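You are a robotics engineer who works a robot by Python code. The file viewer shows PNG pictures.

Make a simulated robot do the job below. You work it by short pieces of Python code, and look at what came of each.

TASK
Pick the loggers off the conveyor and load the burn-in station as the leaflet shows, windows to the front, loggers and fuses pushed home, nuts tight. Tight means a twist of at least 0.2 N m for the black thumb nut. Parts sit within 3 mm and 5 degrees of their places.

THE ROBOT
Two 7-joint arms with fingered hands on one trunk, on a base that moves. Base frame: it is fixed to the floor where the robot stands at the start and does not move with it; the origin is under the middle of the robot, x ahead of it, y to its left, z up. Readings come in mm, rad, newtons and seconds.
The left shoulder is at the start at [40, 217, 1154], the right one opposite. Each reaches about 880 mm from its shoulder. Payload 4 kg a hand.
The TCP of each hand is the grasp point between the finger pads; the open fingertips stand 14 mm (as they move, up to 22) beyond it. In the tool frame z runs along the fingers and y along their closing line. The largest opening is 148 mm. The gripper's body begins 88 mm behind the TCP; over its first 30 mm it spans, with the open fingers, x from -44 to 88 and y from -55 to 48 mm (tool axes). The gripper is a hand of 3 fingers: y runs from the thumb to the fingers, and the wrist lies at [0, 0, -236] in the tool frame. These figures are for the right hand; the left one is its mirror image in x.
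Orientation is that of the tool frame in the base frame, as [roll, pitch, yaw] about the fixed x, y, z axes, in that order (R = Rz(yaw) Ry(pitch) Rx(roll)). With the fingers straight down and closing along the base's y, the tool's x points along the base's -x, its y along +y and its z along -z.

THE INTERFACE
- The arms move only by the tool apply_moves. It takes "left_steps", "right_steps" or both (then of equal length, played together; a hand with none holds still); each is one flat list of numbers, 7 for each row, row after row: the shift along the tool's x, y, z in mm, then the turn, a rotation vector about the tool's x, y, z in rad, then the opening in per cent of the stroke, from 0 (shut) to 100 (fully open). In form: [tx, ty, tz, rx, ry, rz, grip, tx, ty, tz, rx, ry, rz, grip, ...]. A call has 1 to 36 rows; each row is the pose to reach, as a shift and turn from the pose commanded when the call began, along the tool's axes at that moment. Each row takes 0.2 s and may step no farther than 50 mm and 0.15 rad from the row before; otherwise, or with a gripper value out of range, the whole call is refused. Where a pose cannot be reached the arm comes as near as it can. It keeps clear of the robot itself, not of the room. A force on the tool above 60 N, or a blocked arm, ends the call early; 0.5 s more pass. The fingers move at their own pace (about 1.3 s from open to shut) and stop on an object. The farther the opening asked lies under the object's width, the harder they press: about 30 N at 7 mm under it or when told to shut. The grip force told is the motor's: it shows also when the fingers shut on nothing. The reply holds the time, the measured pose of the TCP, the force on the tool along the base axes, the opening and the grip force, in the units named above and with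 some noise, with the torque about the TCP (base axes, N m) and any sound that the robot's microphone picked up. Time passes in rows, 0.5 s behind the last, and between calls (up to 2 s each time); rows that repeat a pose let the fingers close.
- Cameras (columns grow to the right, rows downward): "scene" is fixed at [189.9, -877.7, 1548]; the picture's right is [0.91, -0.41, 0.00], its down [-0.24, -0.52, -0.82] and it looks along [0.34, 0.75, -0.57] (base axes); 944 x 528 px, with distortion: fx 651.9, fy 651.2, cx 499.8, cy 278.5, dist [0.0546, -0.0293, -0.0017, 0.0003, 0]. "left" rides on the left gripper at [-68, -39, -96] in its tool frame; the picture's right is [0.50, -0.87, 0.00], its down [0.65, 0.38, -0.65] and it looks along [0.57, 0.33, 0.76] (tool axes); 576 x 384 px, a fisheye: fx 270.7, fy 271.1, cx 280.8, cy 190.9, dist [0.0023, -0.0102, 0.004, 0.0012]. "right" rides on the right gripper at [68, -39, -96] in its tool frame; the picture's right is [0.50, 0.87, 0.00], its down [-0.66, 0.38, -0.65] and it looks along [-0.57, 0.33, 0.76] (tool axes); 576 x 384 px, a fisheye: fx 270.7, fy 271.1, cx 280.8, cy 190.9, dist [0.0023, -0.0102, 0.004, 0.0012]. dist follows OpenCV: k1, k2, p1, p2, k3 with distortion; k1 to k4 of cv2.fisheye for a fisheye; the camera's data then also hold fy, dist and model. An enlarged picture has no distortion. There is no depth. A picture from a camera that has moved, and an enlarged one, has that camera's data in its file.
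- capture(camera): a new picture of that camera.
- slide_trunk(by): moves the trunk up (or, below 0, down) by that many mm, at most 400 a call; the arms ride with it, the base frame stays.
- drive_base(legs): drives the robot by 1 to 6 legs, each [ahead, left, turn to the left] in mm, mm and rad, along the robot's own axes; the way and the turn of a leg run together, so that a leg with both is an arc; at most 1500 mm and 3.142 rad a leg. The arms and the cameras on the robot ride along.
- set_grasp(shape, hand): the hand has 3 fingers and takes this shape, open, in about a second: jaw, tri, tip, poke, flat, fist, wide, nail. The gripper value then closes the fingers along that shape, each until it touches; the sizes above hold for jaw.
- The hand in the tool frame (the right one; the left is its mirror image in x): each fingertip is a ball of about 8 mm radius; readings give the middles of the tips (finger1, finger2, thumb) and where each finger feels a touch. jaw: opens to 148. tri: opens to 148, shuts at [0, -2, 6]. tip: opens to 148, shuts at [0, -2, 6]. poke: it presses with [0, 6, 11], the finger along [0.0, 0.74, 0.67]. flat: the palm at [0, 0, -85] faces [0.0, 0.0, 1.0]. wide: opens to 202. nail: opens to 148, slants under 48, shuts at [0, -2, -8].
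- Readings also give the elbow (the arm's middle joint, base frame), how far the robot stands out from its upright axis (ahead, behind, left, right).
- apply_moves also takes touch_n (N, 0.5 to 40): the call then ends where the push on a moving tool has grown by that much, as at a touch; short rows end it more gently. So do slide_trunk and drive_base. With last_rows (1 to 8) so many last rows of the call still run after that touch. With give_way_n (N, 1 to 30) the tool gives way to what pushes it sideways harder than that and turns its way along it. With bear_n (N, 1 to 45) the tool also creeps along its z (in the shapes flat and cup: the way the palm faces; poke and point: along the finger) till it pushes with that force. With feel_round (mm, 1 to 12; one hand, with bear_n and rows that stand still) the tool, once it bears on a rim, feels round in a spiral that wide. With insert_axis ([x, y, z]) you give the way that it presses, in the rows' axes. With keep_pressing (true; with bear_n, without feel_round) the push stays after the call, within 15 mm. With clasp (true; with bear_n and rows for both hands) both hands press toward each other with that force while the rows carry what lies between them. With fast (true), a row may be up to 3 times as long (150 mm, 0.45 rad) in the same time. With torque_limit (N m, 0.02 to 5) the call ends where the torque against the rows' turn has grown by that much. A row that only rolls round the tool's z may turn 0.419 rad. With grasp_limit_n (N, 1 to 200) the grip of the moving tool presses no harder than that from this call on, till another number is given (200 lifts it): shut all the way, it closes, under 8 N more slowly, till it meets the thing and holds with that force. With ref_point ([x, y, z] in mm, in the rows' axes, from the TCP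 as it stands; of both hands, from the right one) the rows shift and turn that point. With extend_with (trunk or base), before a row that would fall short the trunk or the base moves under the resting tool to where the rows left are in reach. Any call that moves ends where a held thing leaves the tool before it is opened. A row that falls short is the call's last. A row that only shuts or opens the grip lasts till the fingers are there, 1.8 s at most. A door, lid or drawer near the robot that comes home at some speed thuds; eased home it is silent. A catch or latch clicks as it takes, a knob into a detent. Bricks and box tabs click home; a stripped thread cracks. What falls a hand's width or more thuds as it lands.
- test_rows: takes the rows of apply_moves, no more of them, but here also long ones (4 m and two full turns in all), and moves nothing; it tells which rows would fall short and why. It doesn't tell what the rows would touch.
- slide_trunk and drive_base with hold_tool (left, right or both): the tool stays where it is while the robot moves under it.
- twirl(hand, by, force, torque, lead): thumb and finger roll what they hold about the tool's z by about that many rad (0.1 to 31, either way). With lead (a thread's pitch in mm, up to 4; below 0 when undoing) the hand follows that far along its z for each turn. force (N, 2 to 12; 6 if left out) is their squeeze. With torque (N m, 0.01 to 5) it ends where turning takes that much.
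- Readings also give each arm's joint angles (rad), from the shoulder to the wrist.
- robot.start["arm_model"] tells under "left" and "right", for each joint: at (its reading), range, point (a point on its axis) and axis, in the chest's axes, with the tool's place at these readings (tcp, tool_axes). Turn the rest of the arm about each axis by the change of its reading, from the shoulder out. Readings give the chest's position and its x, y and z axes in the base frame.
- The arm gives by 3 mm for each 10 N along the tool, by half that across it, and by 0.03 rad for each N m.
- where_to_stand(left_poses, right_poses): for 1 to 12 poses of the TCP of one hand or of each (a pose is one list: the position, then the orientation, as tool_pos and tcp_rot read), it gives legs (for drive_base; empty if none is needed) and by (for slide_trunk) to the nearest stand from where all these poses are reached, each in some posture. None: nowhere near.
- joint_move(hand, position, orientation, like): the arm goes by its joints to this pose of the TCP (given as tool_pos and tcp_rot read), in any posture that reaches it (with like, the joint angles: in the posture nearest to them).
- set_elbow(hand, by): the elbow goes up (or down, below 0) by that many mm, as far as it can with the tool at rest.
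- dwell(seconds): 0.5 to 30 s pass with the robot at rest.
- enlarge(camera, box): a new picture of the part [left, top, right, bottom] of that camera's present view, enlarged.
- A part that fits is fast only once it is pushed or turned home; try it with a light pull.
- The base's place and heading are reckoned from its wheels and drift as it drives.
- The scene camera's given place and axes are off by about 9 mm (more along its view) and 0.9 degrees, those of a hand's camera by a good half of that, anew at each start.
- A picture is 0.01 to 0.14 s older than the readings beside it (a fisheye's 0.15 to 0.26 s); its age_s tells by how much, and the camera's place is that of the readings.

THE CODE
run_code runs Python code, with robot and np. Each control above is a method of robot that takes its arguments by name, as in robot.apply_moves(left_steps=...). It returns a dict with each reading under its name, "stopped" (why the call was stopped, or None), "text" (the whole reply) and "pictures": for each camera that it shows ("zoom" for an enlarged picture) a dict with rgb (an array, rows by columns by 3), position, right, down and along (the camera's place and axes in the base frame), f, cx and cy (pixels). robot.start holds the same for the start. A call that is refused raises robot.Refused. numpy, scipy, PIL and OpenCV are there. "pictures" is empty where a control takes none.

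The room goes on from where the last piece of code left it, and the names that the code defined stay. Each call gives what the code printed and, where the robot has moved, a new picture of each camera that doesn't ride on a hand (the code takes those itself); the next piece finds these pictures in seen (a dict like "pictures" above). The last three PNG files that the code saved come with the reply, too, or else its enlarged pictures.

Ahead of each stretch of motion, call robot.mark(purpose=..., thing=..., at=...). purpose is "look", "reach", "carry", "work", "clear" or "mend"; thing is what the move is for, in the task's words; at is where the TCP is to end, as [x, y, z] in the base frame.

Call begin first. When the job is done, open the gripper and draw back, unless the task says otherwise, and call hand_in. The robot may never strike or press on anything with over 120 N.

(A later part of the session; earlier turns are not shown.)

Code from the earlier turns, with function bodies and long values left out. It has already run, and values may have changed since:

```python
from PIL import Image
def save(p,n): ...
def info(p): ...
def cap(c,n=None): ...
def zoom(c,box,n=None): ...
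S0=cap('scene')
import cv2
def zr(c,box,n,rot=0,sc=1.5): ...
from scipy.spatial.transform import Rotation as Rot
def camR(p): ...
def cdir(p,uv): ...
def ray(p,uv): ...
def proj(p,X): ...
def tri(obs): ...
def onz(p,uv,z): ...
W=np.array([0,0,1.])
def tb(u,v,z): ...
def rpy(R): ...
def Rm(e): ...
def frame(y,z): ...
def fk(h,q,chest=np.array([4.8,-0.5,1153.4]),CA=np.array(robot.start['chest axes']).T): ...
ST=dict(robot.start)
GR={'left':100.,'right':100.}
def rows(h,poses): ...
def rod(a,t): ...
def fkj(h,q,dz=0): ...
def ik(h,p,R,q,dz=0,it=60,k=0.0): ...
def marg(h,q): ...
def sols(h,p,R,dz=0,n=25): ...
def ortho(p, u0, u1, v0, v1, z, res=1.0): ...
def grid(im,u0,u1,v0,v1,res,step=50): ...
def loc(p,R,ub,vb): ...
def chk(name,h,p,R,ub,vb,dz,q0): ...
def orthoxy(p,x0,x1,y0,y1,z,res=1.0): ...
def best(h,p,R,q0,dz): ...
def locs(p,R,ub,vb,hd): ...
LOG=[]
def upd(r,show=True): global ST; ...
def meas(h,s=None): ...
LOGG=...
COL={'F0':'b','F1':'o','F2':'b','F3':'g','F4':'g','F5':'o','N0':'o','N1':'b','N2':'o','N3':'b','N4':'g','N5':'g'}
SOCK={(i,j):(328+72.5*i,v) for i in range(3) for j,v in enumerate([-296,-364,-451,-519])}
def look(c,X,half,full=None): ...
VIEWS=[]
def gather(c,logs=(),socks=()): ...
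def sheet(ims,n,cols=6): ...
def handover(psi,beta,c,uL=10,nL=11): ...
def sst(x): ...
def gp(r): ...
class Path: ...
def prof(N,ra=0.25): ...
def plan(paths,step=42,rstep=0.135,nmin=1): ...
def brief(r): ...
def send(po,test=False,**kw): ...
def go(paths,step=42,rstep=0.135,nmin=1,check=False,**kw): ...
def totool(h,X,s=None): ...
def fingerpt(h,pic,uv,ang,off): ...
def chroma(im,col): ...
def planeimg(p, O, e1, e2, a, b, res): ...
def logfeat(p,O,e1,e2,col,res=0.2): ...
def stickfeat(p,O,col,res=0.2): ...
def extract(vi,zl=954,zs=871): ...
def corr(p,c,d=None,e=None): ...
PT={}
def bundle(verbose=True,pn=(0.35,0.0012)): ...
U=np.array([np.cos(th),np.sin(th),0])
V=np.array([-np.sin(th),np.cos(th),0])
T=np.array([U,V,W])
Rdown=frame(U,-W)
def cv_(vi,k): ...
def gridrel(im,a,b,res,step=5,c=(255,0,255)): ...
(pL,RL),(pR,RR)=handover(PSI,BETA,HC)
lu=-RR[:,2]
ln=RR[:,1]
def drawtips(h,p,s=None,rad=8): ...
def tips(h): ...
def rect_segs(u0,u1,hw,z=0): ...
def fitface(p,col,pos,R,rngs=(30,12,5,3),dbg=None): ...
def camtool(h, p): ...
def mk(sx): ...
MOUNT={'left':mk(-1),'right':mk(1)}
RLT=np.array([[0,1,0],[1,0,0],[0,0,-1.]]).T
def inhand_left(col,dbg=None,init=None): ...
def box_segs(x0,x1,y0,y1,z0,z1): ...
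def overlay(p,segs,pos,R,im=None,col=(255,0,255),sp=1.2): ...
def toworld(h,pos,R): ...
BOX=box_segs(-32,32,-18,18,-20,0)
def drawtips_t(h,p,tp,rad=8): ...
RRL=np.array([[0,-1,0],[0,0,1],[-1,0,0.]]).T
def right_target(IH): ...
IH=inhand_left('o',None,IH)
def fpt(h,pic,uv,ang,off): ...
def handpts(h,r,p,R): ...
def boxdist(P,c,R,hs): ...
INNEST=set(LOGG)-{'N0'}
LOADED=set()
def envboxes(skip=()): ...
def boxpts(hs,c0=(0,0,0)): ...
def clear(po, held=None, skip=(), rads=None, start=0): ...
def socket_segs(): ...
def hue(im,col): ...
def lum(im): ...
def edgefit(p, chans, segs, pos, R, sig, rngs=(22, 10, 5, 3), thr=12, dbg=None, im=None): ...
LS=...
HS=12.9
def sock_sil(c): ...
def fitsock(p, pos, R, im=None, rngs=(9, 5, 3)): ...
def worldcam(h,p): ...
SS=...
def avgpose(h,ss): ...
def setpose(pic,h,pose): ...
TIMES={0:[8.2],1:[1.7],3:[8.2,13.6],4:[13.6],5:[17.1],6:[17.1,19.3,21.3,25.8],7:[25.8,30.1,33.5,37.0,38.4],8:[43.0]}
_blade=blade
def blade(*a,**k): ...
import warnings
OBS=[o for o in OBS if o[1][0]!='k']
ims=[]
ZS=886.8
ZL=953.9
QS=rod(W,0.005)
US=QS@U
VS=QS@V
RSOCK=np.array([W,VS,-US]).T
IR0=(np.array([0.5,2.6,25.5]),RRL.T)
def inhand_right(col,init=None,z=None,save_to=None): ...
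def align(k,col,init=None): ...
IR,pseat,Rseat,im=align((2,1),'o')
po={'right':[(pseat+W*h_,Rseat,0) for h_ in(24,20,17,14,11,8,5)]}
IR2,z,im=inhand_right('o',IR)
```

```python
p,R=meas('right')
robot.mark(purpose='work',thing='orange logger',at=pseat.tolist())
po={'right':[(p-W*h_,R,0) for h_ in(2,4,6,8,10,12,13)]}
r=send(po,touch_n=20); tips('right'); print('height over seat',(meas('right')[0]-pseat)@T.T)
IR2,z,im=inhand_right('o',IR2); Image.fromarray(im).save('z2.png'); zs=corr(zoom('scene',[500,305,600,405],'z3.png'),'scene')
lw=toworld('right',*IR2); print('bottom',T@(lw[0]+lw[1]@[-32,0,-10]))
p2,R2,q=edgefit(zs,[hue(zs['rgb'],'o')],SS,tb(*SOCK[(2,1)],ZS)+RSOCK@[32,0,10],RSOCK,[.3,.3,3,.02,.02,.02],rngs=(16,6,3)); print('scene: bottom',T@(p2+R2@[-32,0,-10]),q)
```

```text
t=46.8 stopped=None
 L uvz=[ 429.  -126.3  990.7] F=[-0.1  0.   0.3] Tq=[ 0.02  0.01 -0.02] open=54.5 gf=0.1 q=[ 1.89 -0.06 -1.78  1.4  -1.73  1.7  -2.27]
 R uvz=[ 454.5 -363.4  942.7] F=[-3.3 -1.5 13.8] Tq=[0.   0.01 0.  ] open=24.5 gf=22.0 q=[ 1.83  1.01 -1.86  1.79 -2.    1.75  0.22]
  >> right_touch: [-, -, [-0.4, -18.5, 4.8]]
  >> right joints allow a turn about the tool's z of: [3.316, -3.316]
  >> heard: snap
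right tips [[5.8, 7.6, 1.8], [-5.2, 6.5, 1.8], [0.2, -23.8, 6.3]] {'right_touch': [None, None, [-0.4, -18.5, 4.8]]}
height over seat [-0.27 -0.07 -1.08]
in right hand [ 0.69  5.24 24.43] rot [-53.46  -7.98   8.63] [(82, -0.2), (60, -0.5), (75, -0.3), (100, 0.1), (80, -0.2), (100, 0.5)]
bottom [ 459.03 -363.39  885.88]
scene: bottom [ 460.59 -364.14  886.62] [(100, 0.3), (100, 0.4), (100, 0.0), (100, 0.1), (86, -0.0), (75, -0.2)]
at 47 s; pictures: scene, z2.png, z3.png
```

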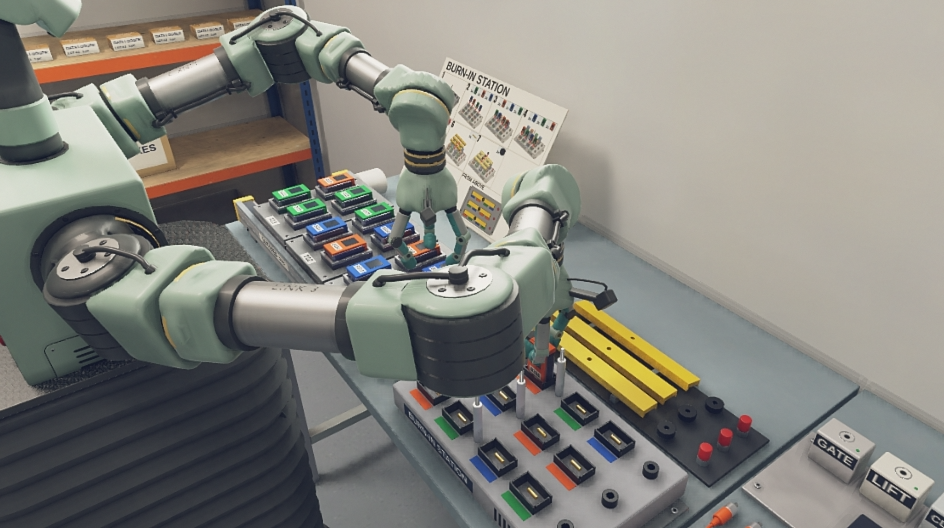

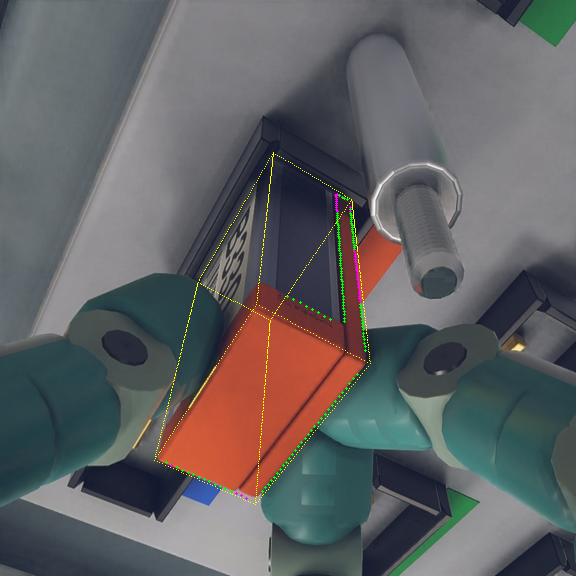

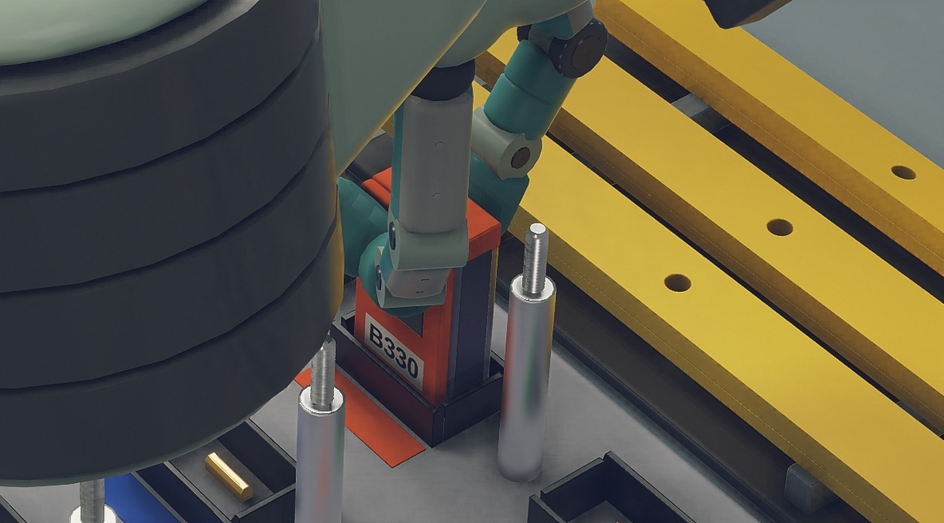

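```python
def rel(h,ds,**kw):
    p,R=meas(h); return send({h:[(p+np.array(d,float),R,g) for d,g in ds]},**kw)
r=rel('right',[(W*5,0),(W*10.5,0),(W*10.5,0),(W*10.5,0)]); tips('right'); print('height over seat',(meas('right')[0]-pseat)@T.T)
def scene_check(k,col,n=None):
    f=S0; c=proj(corr(f,'scene'),tb(*SOCK[k],ZS+35))[0]; zs=corr(zoom('scene',[c[0]-50,c[1]-50,c[0]+50,min(528,c[1]+50)],n),'scene')
    p2,R2,q=edgefit(zs,[hue(zs['rgb'],col)],SS,tb(*SOCK[k],ZS)+RSOCK@[32,0,10],RSOCK,[.3,.3,3,.02,.02,.02],rngs=(16,6,3)); print('scene: bottom over floor',T@(p2+R2@[-32,0,-10])-[*SOCK[k],ZS],'tilt',T@Rot.from_matrix(R2@RSOCK.T).as_rotvec()*1000,[a for a,b in q])
scene_check((2,1),'o')
```

```text
t=47.9 stopped=None
 L uvz=[ 429.5 -126.1  990.7] F=[1.  0.6 0.3] Tq=[-0.06  0.   -0.01] open=54.5 gf=0.0 q=[ 1.89 -0.06 -1.77  1.41 -1.74  1.7  -2.26]
 R uvz=[ 455.5 -363.1  947.7] F=[-1.2 -0.  -0.8] Tq=[-0.    0.04 -0.02] open=23.5 gf=21.7 q=[ 1.84  1.   -1.86  1.78 -2.    1.76  0.21]
  >> left_mean force: [0.02, 0.03, 0.1]
  >> right_mean force: [-1.94, -0.37, -3.08]
  >> right_touch: [-, -, [0.0, -17.6, 4.9]]
  >> right joints allow a turn about the tool's z of: [3.316, -3.142]
  >> heard: pop
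right tips [[5.9, 8.6, 2.4], [-4.2, 8.0, 1.5], [0.2, -23.8, 6.3]] {'right_touch': [None, None, [0.0, -17.6, 4.9]]}
height over seat [0.72 0.23 3.92]
scene: bottom over floor [-0.43 -0.02  4.1 ] tilt [-3.14 10.83 -4.82] [100, 100, 100, 100, 94, 75]
at 48 s; pictures: scene, 276_zoom.png
```

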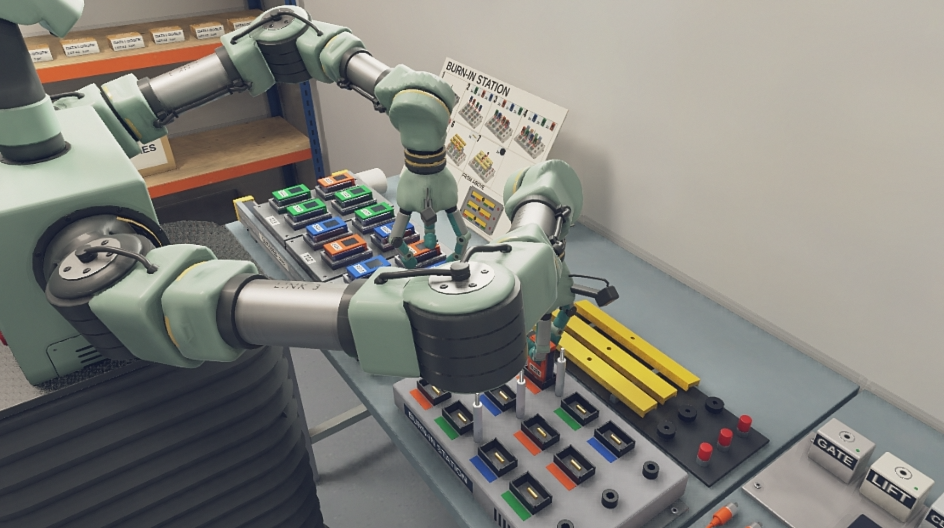

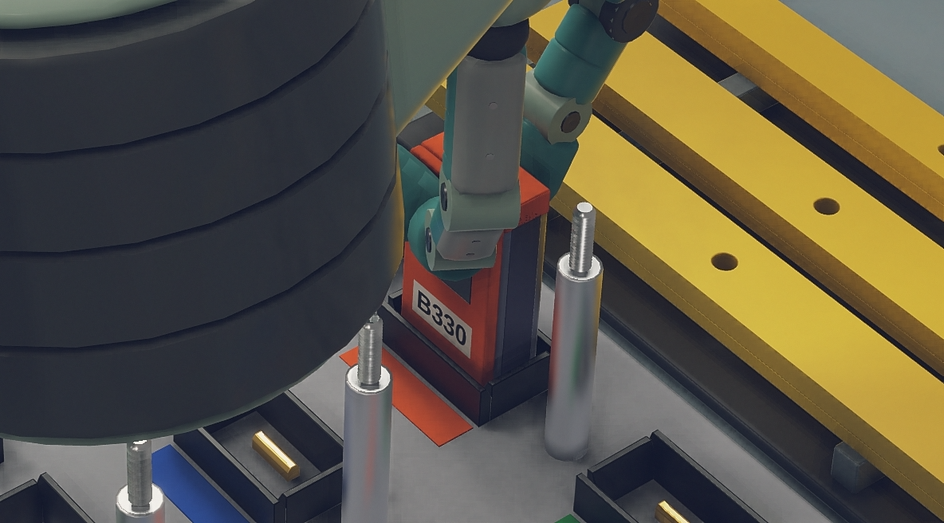

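```python
robot.mark(purpose='mend',thing='orange logger',at=pseat.tolist())
r=rel('right',[(W*4+U*-0.7,0),(W*7.5+U*-0.7,0),(W*7.5-U*0.7,0)]+[(W*h_-U*0.7,0) for h_ in(4,0,-3,-6,-8.5,-10.5,-12,-12,-12)],touch_n=22); tips('right'); print('height over seat',(meas('right')[0]-pseat)@T.T)
scene_check((2,1),'o','z1.png')
```

```text
t=50.5 stopped=None
 L uvz=[ 428.9 -126.   990.6] F=[ 0.7 -0.2 -0.2] Tq=[ 0.03 -0.03  0.03] open=54.5 gf=0.1 q=[ 1.89 -0.06 -1.78  1.4  -1.73  1.7  -2.27]
 R uvz=[ 455.1 -363.7  942.8] F=[-3.7 -1.2 15.7] Tq=[-0.02 -0.02 -0.02] open=24.0 gf=21.8 q=[ 1.83  1.01 -1.85  1.78 -2.    1.75  0.22]
  >> left_mean force: [0.02, 0.15, 0.17]
  >> right_mean force: [-2.84, -2.65, 15.24]
  >> right_touch: [-, -, [-0.9, -18.4, 5.1]]
  >> right joints allow a turn about the tool's z of: [3.316, -3.316]
  >> heard: snap
right tips [[5.9, 8.6, 2.4], [-4.2, 8.0, 1.5], [-0.2, -21.0, 5.0]] {'right_touch': [None, None, [-0.9, -18.4, 5.1]]}
height over seat [ 0.4  -0.32 -0.98]
scene: bottom over floor [-0.27  0.07 -0.17] tilt [-4.85 -0.26 -2.82] [90, 100, 100, 100, 86, 62]
at 51 s; pictures: scene, z1.png
```

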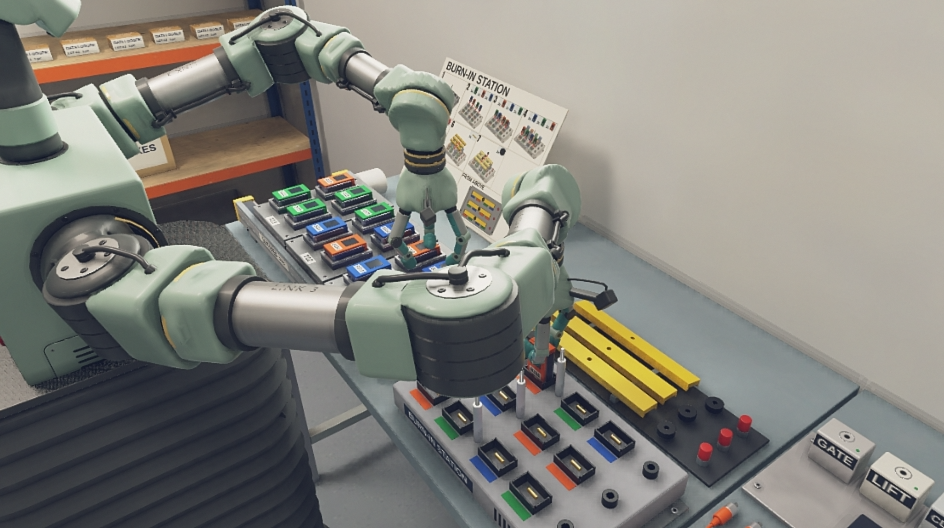

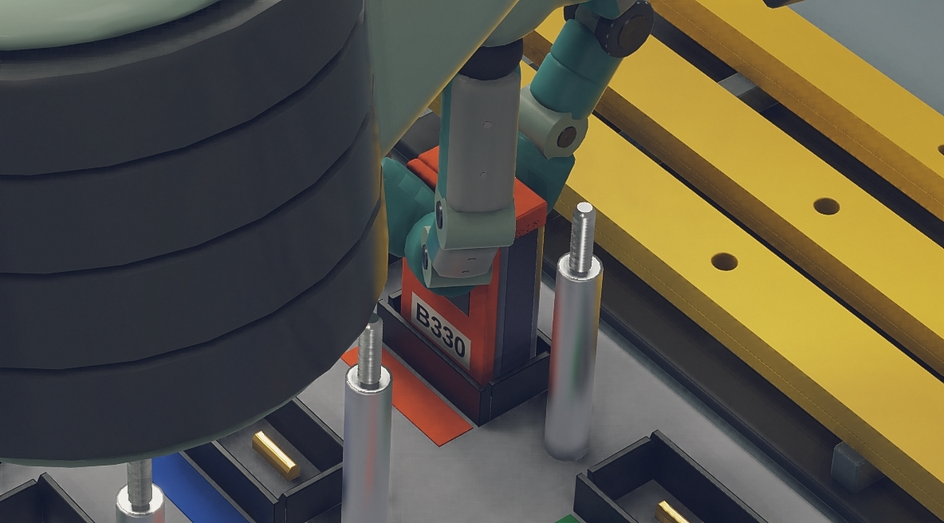

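```python
robot.mark(purpose='work',thing='orange logger',at=pseat.tolist())
r=rel('right',[(W*5,0),(W*8.3,0),(W*8.3,0),(W*8.3,0),(W*8.3,0)]); print('height over seat',(meas('right')[0]-pseat)@T.T)
scene_check((2,1),'o','z1.png')
```

```text
t=51.6 stopped=None
 L uvz=[ 429.1 -126.5  989.6] F=[ 0.6 -0.3 -0.5] Tq=[ 0.02 -0.02 -0.02] open=54.5 gf=0.0 q=[ 1.89 -0.06 -1.78  1.41 -1.74  1.7  -2.26]
 R uvz=[ 455.1 -363.8  944.3] F=[-1.1 -0.6 -0.4] Tq=[ 0.03 -0.02 -0.07] open=24.1 gf=21.8 q=[ 1.83  1.01 -1.85  1.78 -2.    1.76  0.21]
  >> left_mean force: [0.1, -0.06, 0.1]
  >> right_mean force: [-2.07, 0.05, 1.29]
  >> right_touch: [-, -, [0.9, -18.4, 5.1]]
  >> right joints allow a turn about the tool's z of: [3.316, -3.142]
height over seat [ 0.38 -0.41  0.52]
scene: bottom over floor [-0.08  0.25 -0.38] tilt [ 2.88 -4.4  -4.01] [86, 100, 100, 100, 84, 0]
at 52 s; pictures: scene, z1.png
```

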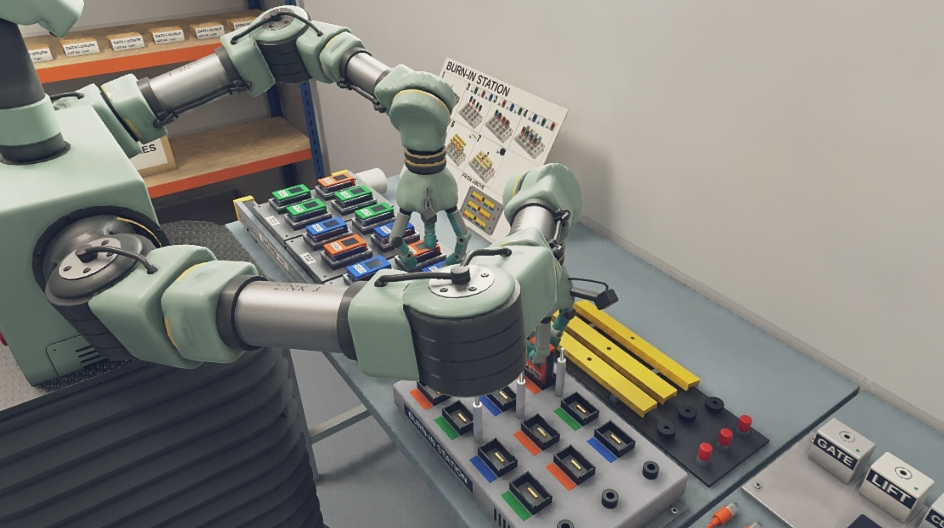

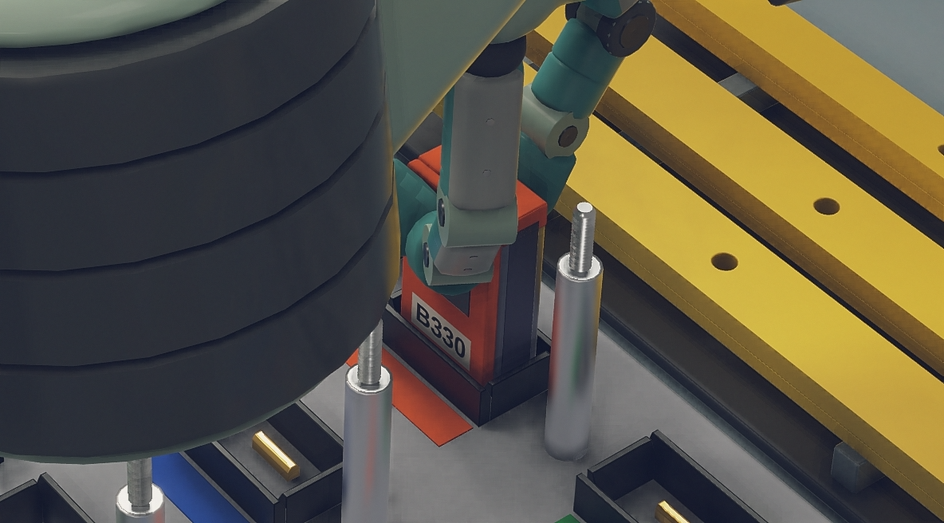

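```python
r=rel('right',[(W*1.0,0),(W*1.0,0),(W*1.0,0),(W*1.0,0)]); print('height over seat',(meas('right')[0]-pseat)@T.T)
scene_check((2,1),'o','z1.png')
def inleft_nest(k):
    f=cap('left'); z=look('left',tb(*LOGG[k],ZL),36,worldcam('left',f)); zw=worldcam('left',z)
    pos,R,q=fitface(zw,COL[k],tb(*LOGG[k],ZL),np.array([U,V,W]).T,rngs=(16,8,4,3))
    o=np.array(zw['position']); pos=o+(pos-o)*(ZL-o[2])/(pos[2]-o[2])
    print(k,'seen at',T@pos-[*LOGG[k],ZL],'yaw',round((R[:,0]@V)*1000,1),q); return pos,q
inleft_nest('F0')
```

```text
t=52.5 stopped=None
 L uvz=[ 429.3 -126.6  989.4] F=[-0.3 -0.1 -0.2] Tq=[ 0.04 -0.03 -0.03] open=54.5 gf=0.0 q=[ 1.89 -0.06 -1.77  1.41 -1.74  1.7  -2.26]
 R uvz=[ 454.9 -363.8  944.4] F=[-0.5 -0.3 -1. ] Tq=[-0.01 -0.03 -0.05] open=24.1 gf=22.0 q=[ 1.83  1.01 -1.85  1.79 -2.    1.76  0.21]
  >> left_mean force: [0.15, 0.2, -0.15]
  >> right_mean force: [-0.18, -0.17, -0.25]
  >> right_touch: [-, -, [0.9, -17.8, 4.6]]
  >> right joints allow a turn about the tool's z of: [3.316, -3.142]
height over seat [ 0.16 -0.47  0.62]
scene: bottom over floor [-0.13  0.18 -0.42] tilt [ 0.23 -3.11 -3.54] [68, 100, 100, 100, 86, 0]
F0 seen at [-0.38 -2.16  0.  ] yaw 1.3 (184, 204, 0.17)
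at 53 s; pictures: scene, z1.png
```

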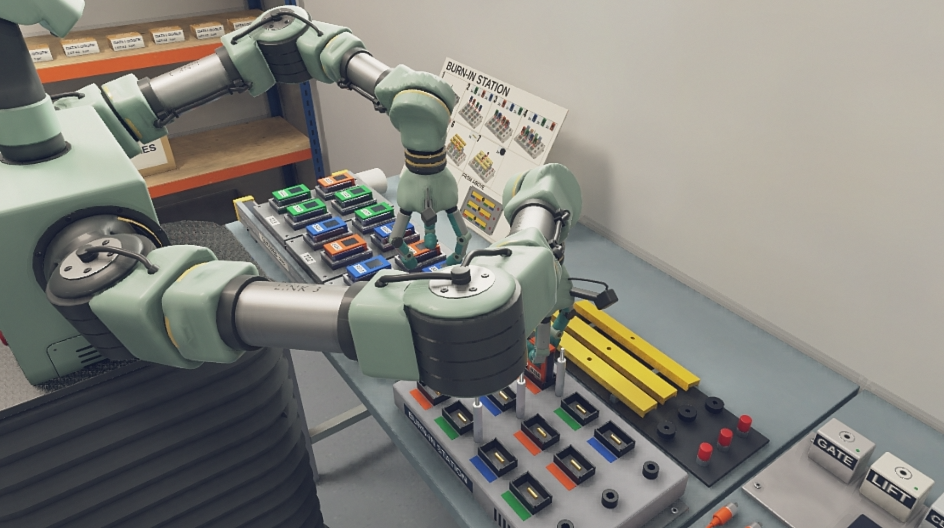

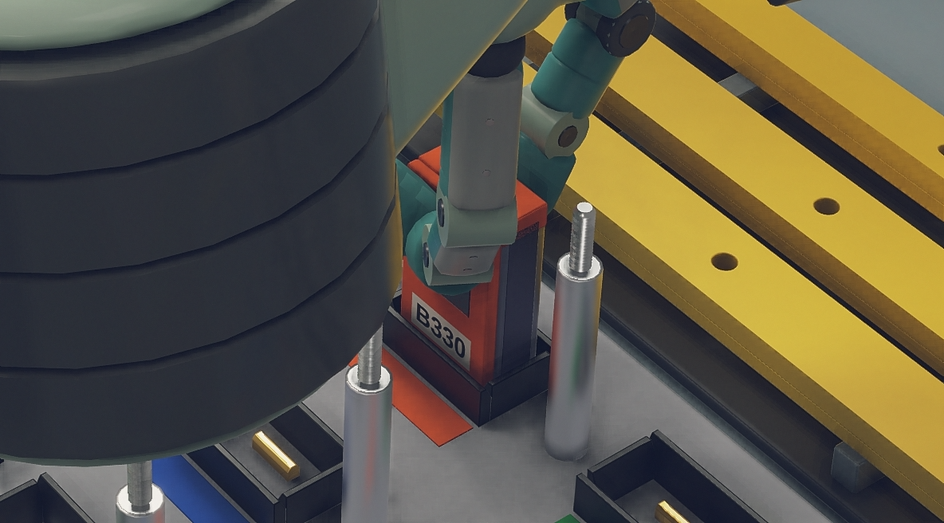

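```python
for s in LOG[2:]: print(s['time_s'],s['robot x, y, heading'],s['chest position'],s['chest axes'][0],np.round(T@np.array(s['left_tool_pos']),1),s['left_tcp_rot'])
```

```text
13.6 [-28.2, -31.9, 0.216] [-22.7, -33.3, 1153.3] [0.9762, 0.217, -0.0046] [ 438.2 -129.2 1041.2] [-3.139, -0.003, 1.791]
17.1 [-28.2, -31.9, 0.216] [-22.5, -33.1, 1153.4] [0.9762, 0.217, -0.0048] [ 334.7 -125.7  999. ] [3.137, 0.0, 1.774]
19.3 [-28.2, -31.9, 0.216] [-22.4, -33.0, 1153.4] [0.9762, 0.217, -0.0049] [ 334.8 -125.2  956. ] [-3.141, 0.003, 1.782]
21.3 [-28.2, -31.9, 0.216] [-23.0, -33.3, 1153.4] [0.9762, 0.2169, -0.0044] [ 335.  -124.5  955.6] [-3.139, 0.003, 1.782]
25.8 [-28.2, -31.9, 0.216] [-22.6, -32.9, 1153.0] [0.9762, 0.217, -0.0047] [ 384.8 -185.3 1033.3] [2.354, -0.004, 0.907]
30.1 [-28.2, -31.9, 0.216] [-22.8, -32.9, 1153.4] [0.9762, 0.217, -0.0046] [ 384.6 -185.4 1033.1] [2.354, -0.004, 0.907]
33.5 [-28.2, -31.9, 0.216] [-22.8, -32.9, 1153.4] [0.9762, 0.217, -0.0046] [ 385.  -185.5 1033.5] [2.353, -0.003, 0.908]
37.0 [-28.2, -31.9, 0.216] [-22.8, -32.9, 1153.4] [0.9762, 0.217, -0.0046] [ 384.7 -185.3 1033.1] [2.354, -0.004, 0.909]
38.4 [-28.2, -31.9, 0.216] [-22.8, -32.9, 1153.4] [0.9762, 0.217, -0.0046] [ 384.6 -185.3 1033.2] [2.352, -0.004, 0.906]
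43.0 [-28.2, -31.9, 0.216] [-23.9, -34.5, 1153.3] [0.9762, 0.217, -0.0046] [ 429.2 -124.6  989.4] [-3.136, -0.004, 1.78]
45.1 [-28.2, -31.9, 0.216] [-24.1, -34.6, 1153.3] [0.9762, 0.2169, -0.0044] [ 429.4 -124.5  989.5] [-3.136, -0.004, 1.78]
46.8 [-28.2, -31.9, 0.216] [-25.1, -33.4, 1154.5] [0.9762, 0.2168, -0.0028] [ 429.  -126.3  990.7] [-3.136, -0.004, 1.78]
47.9 [-28.1, -31.9, 0.216] [-24.0, -34.0, 1154.5] [0.9761, 0.2171, -0.0043] [ 429.5 -126.1  990.7] [-3.136, -0.004, 1.78]
50.5 [-28.2, -31.9, 0.216] [-24.7, -32.1, 1155.6] [0.9762, 0.2169, -0.0025] [ 428.9 -126.   990.6] [-3.136, -0.004, 1.78]
51.6 [-28.1, -31.9, 0.216] [-24.0, -34.4, 1154.4] [0.9761, 0.2171, -0.0042] [ 429.1 -126.5  989.6] [-3.136, -0.004, 1.78]
52.5 [-28.1, -31.9, 0.216] [-23.2, -34.1, 1155.4] [0.9762, 0.217, -0.0047] [ 429.3 -126.6  989.4] [-3.136, -0.004, 1.78]
at 53 s; pictures: none, as the robot has not moved
```

```python
def toolpose_from_logger(pos,R): return pos+R@np.array([27,0,-2.7]),R@RRL
NOM=(np.array([0.3,23.0,0.5]),Rot.from_rotvec([0.015,0,0.003]).as_matrix()@RLT)
pG,RG=toolpose_from_logger(pL+RL@NOM[0],RL@NOM[1]); pWAIT=pG-RG[:,2]*60
GL=gp(35); GRR=gp(32)
def hold(h,g=None): p,R=meas(h); return (p,R,GR[h] if g is None else g)
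def padto(lst,N,front=False): return ([lst[0]]*(N-len(lst))+lst) if front else lst+[lst[-1]]*(N-len(lst))
def release_and_pick(kprev,knext):
    # right: open, rise, go to the waiting pose;  left: come down round the next logger and close
    pos,q=inleft_nest(knext); assert q[0]>110 and np.linalg.norm(pos-tb(*LOGG[knext],ZL))<5
    LOADED.add(kprev); pr,Rr=meas('right'); pl,Rl=meas('left'); g0=GR['right']; GR['right']=GRR
    u_,v_,_=T@pr; mid=tb(0.5*(u_+(T@pWAIT)[0]),0.5*(v_+(T@pWAIT)[1]),1085)
    pr_=plan([Path('right',[pr+W*95,mid,pWAIT],RG,rr=(0.22,1))],step=38)['right']; GR['right']=g0
    pk=pos-U*20.5+W*0.3
    pl_=plan([Path('left',[pk+W*18,pk],Rdown)],step=9)['left']
    N=len(pr_); po={'right':[(pr,Rr,GRR)]+pr_+[pr_[-1]],'left':[(pl,Rl,GL)]+padto([(pl,Rl,GL)]+pl_,N,True)+[(pk,Rdown,0)]}
    c=clear({h:po[h][:-1] for h in po},skip=(knext,'nest'+knext,'L%d%d'%kprev)); assert c>1.5
    t=send(po,test=True); assert t.startswith('every'),t
    robot.mark(purpose='reach',thing={'b':'blue','o':'orange','g':'green'}[COL[knext]]+' logger',at=pk.tolist())
    r=send(po); tips('left'); assert not r['stopped']
    global IH
    IH=inhand_left(COL[knext],'z1.png',NOM)
    return r
r=release_and_pick((2,1),'F0')
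scene_check((2,1),'o','z2.png')
```

```text
F0 seen at [-0.38 -2.16  0.  ] yaw 1.2 (184, 204, 0.17)
clearance [(2.3, 'l:nestN0', 18), (8.1, 'r:post2', 0), (9.2, 'l:conv', 18), (15.5, 'l:F1', 18), (17.7, 'l:nestF1', 18)] rows 19
t=59.8 stopped=None
 L uvz=[ 429.6 -126.1  953.9] F=[-2.4 -0.1  0.7] Tq=[-0.01  0.01 -0.01] open=27.2 gf=15.0 q=[ 1.83 -0.06 -1.8   1.43 -1.77  1.64 -2.21]
 R uvz=[ 436.5 -251.5 1107.6] F=[-0.1  0.5 -0.9] Tq=[-0.01  0.01 -0.01] open=48.6 gf=0.1 q=[ 1.89  0.77 -1.75  1.23 -1.41  2.29  0.64]
  >> left_touch: [[-15.8, 10.8, 5.3], [19.6, 13.6, 4.4], [0.1, -7.2, 5.1]]
  >> left joints allow a turn about the tool's z of: [0.698, -5.76]
  >> right joints allow a turn about the tool's z of: [2.443, -3.491]
left tips [[-22.0, 10.9, 4.9], [25.3, 14.3, 5.3], [0.4, -11.3, 5.1]] {'left_touch': [[-15.8, 10.8, 5.3], [19.6, 13.6, 4.4], [0.1, -7.2, 5.1]]}
in left hand [ 1.36 24.03 -0.21] rot(mrad) [19.04 -5.95  1.26] (204, 204, 0.28)
scene: bottom over floor [-0.08  0.29 -0.4 ] tilt [ 4.25 -4.02 -4.09] [100, 100, 100, 100, 86, 12]
at 60 s; pictures: scene, z1.png, z2.png
```

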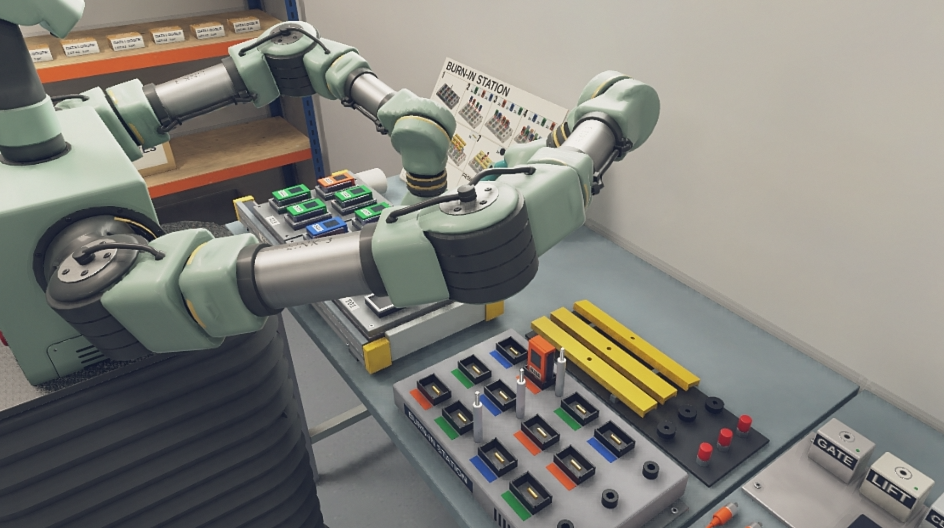

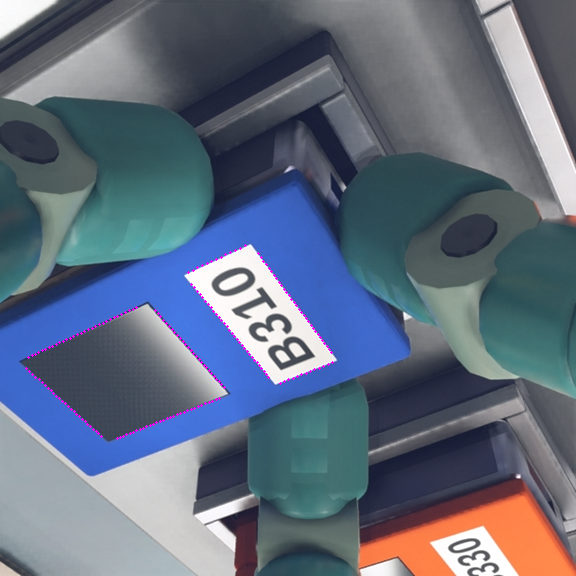

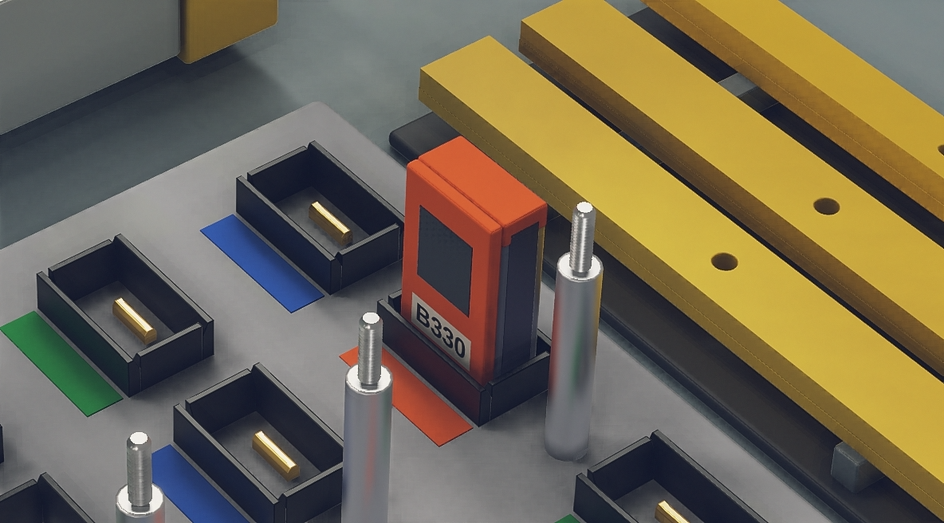

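```python
NAME={'b':'blue logger','o':'orange logger','g':'green logger'}
def carry_left(k):
    global IH
    INNEST.discard(k); p,R=meas('left'); d=pL-p; far=np.linalg.norm(d[:2])
    pts=[p+W*(48 if far<200 else 62),(p*0.4+pL*0.6)*np.array([1,1,0])+W*1025-lu*np.array([1,1,0])*15,pL]
    po=plan([Path('left',pts,RL,rr=(min(0.2,28/(far+60)),1))],step=30 if far<200 else 40,rstep=0.135)
    c=clear(po,('left',)+IH,skip=('nest'+k,)); assert c>1.5
    t=send(po,test=True); assert t.startswith('every'),t
    robot.mark(purpose='carry',thing=NAME[COL[k]],at=pL.tolist())
    r=send(po); assert not r['stopped']
    IH=inhand_left(COL[k],None,IH)
    lw=toworld('left',*IH); p,R=meas('right'); rel_=(R.T@(lw[0]-p),R.T@lw[1]); print('predicted in right',rel_[0],Rot.from_matrix(rel_[1]@RRL).as_rotvec()*1000)
    z=zoom('right',[235,55,335,165]); zt=camtool('right',z); im=zt['rgb'].copy()
    pos,Rl,q=edgefit(zt,[hue(zt['rgb'],COL[k])],[LS[i] for i in(0,1,2,3,5)],*rel_,[1.5,1.5,1,.006,.006,.006],rngs=(25,10,5,3),im=im); print('seen - predicted',pos-rel_[0],q)
    Image.fromarray(overlay(zt,BOX,pos,Rl,im=im,sp=0.5,col=(255,255,0))).save('z1.png')
    return pos-rel_[0]
dd=carry_left('F0')
```

```text
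clearance [(3.6, 'held:conv', 0), (10.0, 'l:conv', 0), (16.0, 'l:nestN0', 0), (24.1, 'l:F1', 0), (26.0, 'l:nestF1', 0)] rows 17
t=63.7 stopped=None
 L uvz=[ 386.2 -185.3 1032.3] F=[-0.6 -0.2 -0.9] Tq=[0.04 0.   0.  ] open=27.3 gf=15.0 q=[ 1.91  0.11 -1.73  2.14 -2.5   1.21 -2.04]
 R uvz=[ 436.6 -251.5 1107.5] F=[ 0.6 -1.  -0.8] Tq=[ 0.03 -0.02  0.01] open=48.6 gf=0.1 q=[ 1.89  0.77 -1.76  1.23 -1.41  2.3   0.64]
  >> left_touch: [[-17.4, 10.5, 5.3], [19.1, 12.8, 4.7], [0.6, -5.8, 3.9]]
  >> left joints allow a turn about the tool's z of: [2.094, -5.76]
in left hand [ 0.76 25.89  0.08] rot(mrad) [60.39 -1.37 29.02] (201, 204, 0.31)
predicted in right [-4.61  4.51 86.15] [-42.92 -25.42   7.33]
seen - predicted [ 0.12  1.24 -1.34] [(0, 3.3), (80, 0.6), (93, 0.8), (100, -0.2), (0, 3.9)]
at 64 s; pictures: scene, z1.png
```

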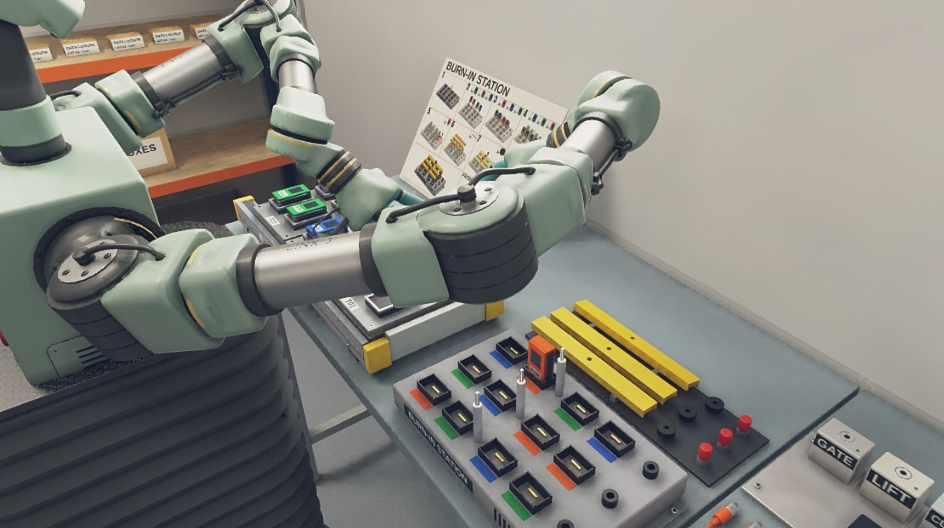

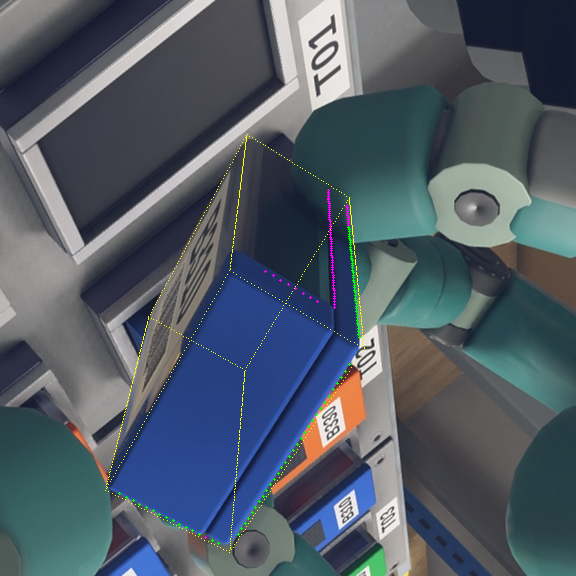

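```python
NOM=(np.array([0.5,24.5,0.2]),Rot.from_rotvec([0.025,0,0.005]).as_matrix()@RLT)
def take(k,dd):
    global IH
    mix=(0.65*IH[0]+0.35*NOM[0],Rot.from_matrix([IH[1],NOM[1]]).mean(weights=[.65,.35]).as_matrix())
    pg,Rg=toolpose_from_logger(*toworld('left',*mix)); pg=pg+Rg@(np.clip(dd,-2,2)*[0.5,0.5,0])
    pr_=plan([Path('right',[pg-Rg[:,2]*30,pg],Rg,rr=(0,0.7))],step=16)['right']
    robot.mark(purpose='reach',thing=NAME[COL[k]],at=pg.tolist())
    r=send({'right':pr_+[(pg,Rg,GRR),(pg,Rg,0)]}); tips('right'); assert not r['stopped']
    IH=inhand_left(COL[k],None,IH)
    lw=toworld('left',*IH); p,R=meas('right'); IRp=(R.T@(lw[0]-p),R.T@lw[1]); print('in right (by left cam)',IRp[0],Rot.from_matrix(IRp[1]@RRL).as_rotvec()*1000)
    IRn,z,im=inhand_right(COL[k]); Image.fromarray(im).save('z1.png')
    return IRn
IR=take('F0',dd)
```

```text
t=67.1 stopped=None
 L uvz=[ 386.3 -185.  1032. ] F=[ 0.9 -0.3 -1.4] Tq=[ 0.02  0.06 -0.02] open=26.4 gf=15.1 q=[ 1.91  0.11 -1.73  2.14 -2.5   1.21 -2.04]
 R uvz=[ 414.2 -212.4 1066.7] F=[-0.9  0.4  0.5] Tq=[-0.04 -0.    0.01] open=21.4 gf=15.6 q=[ 1.77  0.82 -1.65  1.45 -1.29  2.03  0.91]
  >> left_mean force: [0.11, 0.0, -0.66]
  >> left_touch: [[-14.9, 10.9, 4.9], [19.6, 13.2, 5.1], [-0.4, -5.1, 5.0]]
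  >> right_mean force: [-0.01, -0.26, 0.13]
  >> right_touch: [[7.5, -0.7, 7.1], -, [-0.3, -21.2, 6.2]]
  >> right joints allow a turn about the tool's z of: [2.443, -3.84]
right tips [[7.9, 6.7, 6.9], [-11.5, 6.6, 5.6], [-0.4, -27.5, 5.8]] {'right_touch': [[7.5, -0.7, 7.1], None, [-0.3, -21.2, 6.2]]}
in left hand [ 1.32 26.22  0.44] rot(mrad) [60.34 -5.54 17.48] (140, 204, 0.33)
in right (by left cam) [ 2.8   1.34 25.84] [-11.88   3.73   8.78]
in right hand [ 2.14  2.24 23.52] rot [-7.41 -7.    3.17] [(1, 2.7), (64, 0.2), (81, 0.6), (96, 0.0), (0, None), (100, 0.5)]
at 67 s; pictures: scene, z1.png
```

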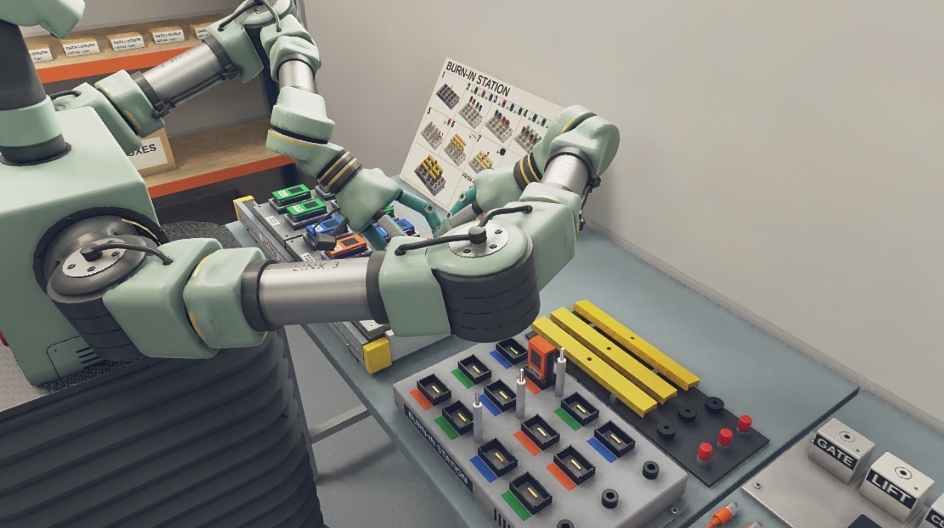

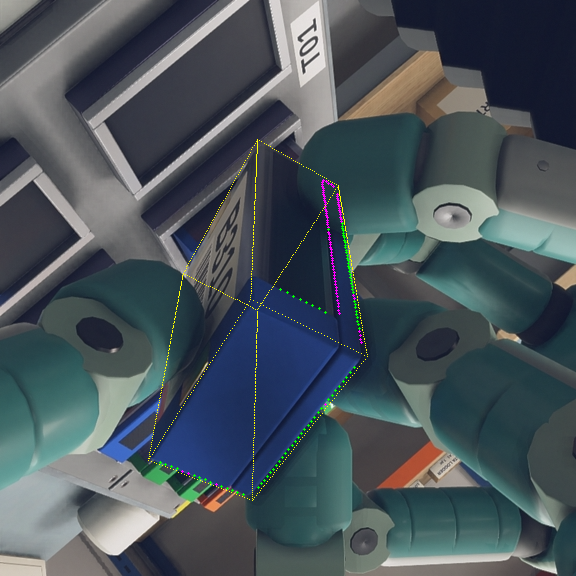

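```python
r=upd(robot.dwell(seconds=0.5),False); brief(r); tips('right')
IR,z,im=inhand_right('b',IR); Image.fromarray(im).save('z1.png')
```

```text
t=67.6 stopped=None
 L uvz=[ 386.4 -185.3 1032.6] F=[ 1.9 -0.8  0.6] Tq=[ 0.02  0.05 -0.01] open=26.7 gf=15.8 q=[ 1.91  0.11 -1.73  2.14 -2.5   1.2  -2.04]
 R uvz=[ 414.  -212.2 1066.2] F=[-1.4  1.7  0.1] Tq=[ 0.   -0.03  0.  ] open=21.8 gf=22.1 q=[ 1.77  0.82 -1.65  1.45 -1.29  2.03  0.91]
  >> left_mean force: [1.51, -0.32, 0.61]
  >> left_touch: [[-16.0, 11.0, 5.1], [19.4, 12.8, 5.2], [0.6, -5.0, 5.2]]
  >> right_mean force: [-1.56, 0.14, 0.31]
  >> right_touch: [[1.1, 2.1, 4.6], -, [0.3, -20.4, 5.4]]
right tips [[4.2, 4.8, 5.4], [-6.5, 4.9, 3.5], [-0.2, -25.1, 5.0]] {'right_touch': [[1.1, 2.1, 4.6], None, [0.3, -20.4, 5.4]]}
in right hand [ 2.47  2.01 21.67] rot [-11.     8.13   1.53] [(28, 1.7), (57, 0.8), (81, 0.1), (90, 0.3), (0, None), (100, 1.1)]
at 68 s; pictures: scene, z1.png
```

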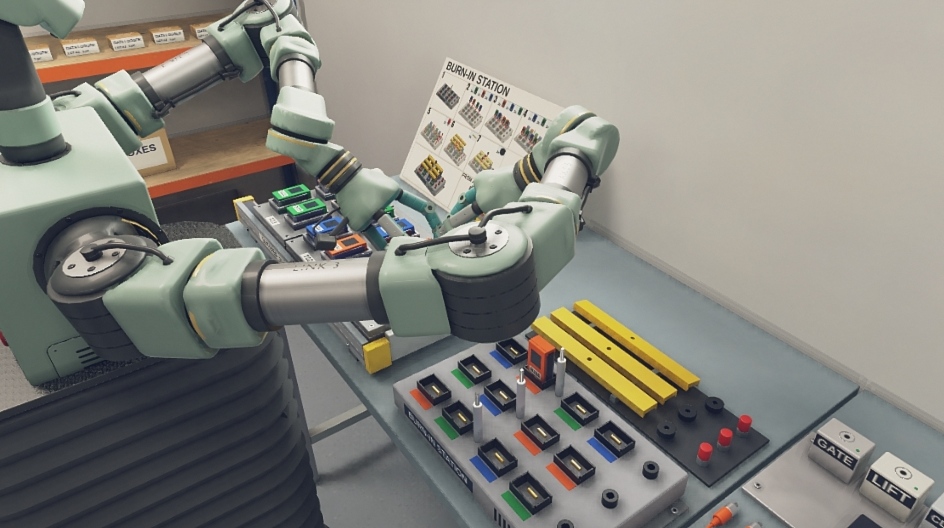

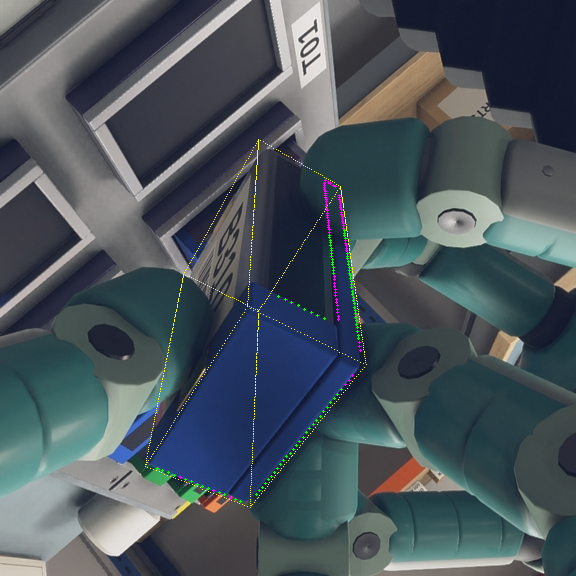

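```python
LS2=LS+[((-26,-12.9,-20.05),(-2,-12.9,-20.05),(0,1,0),1)]
def inhand_right(col,init=None,z=None,sig=(1.5,1.5,0.6,.035,.035,.03)):
    z=z or zoom('right',[205,55,365,245]); zt=camtool('right',z); im=zt['rgb'].copy()
    pos,Rl,q=edgefit(zt,[hue(zt['rgb'],col),lum(zt['rgb'])],LS2,*(init or IR0),sig,im=im)
    print('in right hand',pos,'rot',Rot.from_matrix(Rl@RRL).as_rotvec()*1000,q)
    return (pos,Rl),z,overlay(zt,BOX,pos,Rl,im=im,sp=0.5,col=(255,255,0))
def prior_right(k):
    global IH
    IH=inhand_left(COL[k],None,IH); lw=toworld('left',*IH); p,R=meas('right'); IRp=(R.T@(lw[0]-p)+[-0.5,0.5,-1.2],R.T@lw[1]); print('prior in right',IRp[0],Rot.from_matrix(IRp[1]@RRL).as_rotvec()*1000); return IRp
def depart(k,sk,knext,IRp):
    assert ST['right_gripper_force']>18
    pl,Rl=meas('left'); pr,Rr=meas('right')
    Rt=RSOCK@RRL; pS=tb(*SOCK[sk],ZS+32)-Rt@(IRp[0]*[1,1,1]+RRL.T@[-32,0,-10])
    GR['left']=GL; d=(T@pS)-(T@pr)
    PR=Path('right',[pr+lu*22-ln*12,tb((T@pr)[0]+0.4*d[0]+12,(T@pr)[1]+0.45*d[1]-10,1082),pS+W*100,pS],Rt,rr=(0.1,0.75))
    if knext:
        pF=tb(LOGG[knext][0]-20.5,LOGG[knext][1],990); a=T@(pl+ln*50); b=T@pF
        PL=Path('left',[pl+ln*50,tb(0.5*(a[0]+b[0]),0.4*a[1]+0.6*b[1]+10,1050),pF+W*25,pF],Rdown,rr=(0.18,0.85))
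    else:
        pF=tb(380,20,1120); PL=Path('left',[pl+ln*60,pF],Rdown,rr=(0.18,1))
    po=plan([PL,PR],step=38); po={'left':[(pl,Rl,GL)]+po['left'],'right':[(pr,Rr,0)]+po['right']}
    clear(po,('right',)+IRp); c=clear(po,('right',)+IRp,start=5); assert c>6
    t=send(po,test=True); assert t.startswith('every'),t
    robot.mark(purpose='carry',thing=NAME[COL[k]],at=pS.tolist())
    r=send(po); tips('right'); assert not r['stopped']
    global IR,pseat,Rseat
    IR,pseat,Rseat,im=align(sk,COL[k],IRp); Image.fromarray(im).save('z1.png'); print('seat',T@pseat)
IRp=prior_right('F0')
depart('F0',(2,3),'N1',IRp)
```

```text
in left hand [ 1.46 26.52  0.6 ] rot(mrad) [79.23 -8.1   9.43] (143, 204, 0.28)
prior in right [ 2.32  2.21 23.23] [-29.77   9.61  10.88]
clearance [(2.3, 'held:left', 0), (15.0, 'held:sock23', 22), (15.8, 'hands', 0), (24.2, 'l:N1', 22), (30.0, 'held:sock22', 22)] rows 23
clearance [(15.0, 'held:sock23', 22), (24.2, 'l:N1', 22), (30.0, 'held:sock22', 22), (30.6, 'held:station', 22), (38.4, 'l:nestN1', 22)] rows 23
t=73.5 stopped=None
 L uvz=[334.2 -46.2 990.2] F=[ 0.2 -0.6  0. ] Tq=[ 0.04  0.04 -0.01] open=54.3 gf=0.0 q=[ 1.92  0.18 -1.71  1.99 -1.78  1.63 -1.89]
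 R uvz=[ 449.6 -512.4  973.6] F=[-0.1  0.  -0.5] Tq=[ 0.02 -0.   -0.04] open=21.5 gf=21.5 q=[ 2.    1.16 -2.    1.49 -2.    1.87 -0.3 ]
  >> right_touch: [[1.8, 1.7, 4.6], -, [0.3, -19.6, 4.5]]
  >> left joints allow a turn about the tool's z of: [1.047, -5.585]
  >> right joints allow a turn about the tool's z of: [3.665, -2.618]
right tips [[4.2, 4.8, 5.4], [-6.6, 4.8, 3.4], [-0.2, -25.1, 5.0]] {'right_touch': [[1.8, 1.7, 4.6], None, [0.3, -19.6, 4.5]]}
in right hand [ 1.51  3.03 22.54] rot [-26.49  -0.73   9.62] [(28, 2.4), (100, 0.4), (93, 1.3), (100, -0.0), (0, None), (100, 1.9), (100, 0.1)]
socket offset [ 1.24 -0.08  0.  ]
bottom minus socket floor [-6.99  0.42 32.02]
seat [ 455.29 -512.84  941.41]
at 73 s; pictures: scene, z1.png
```

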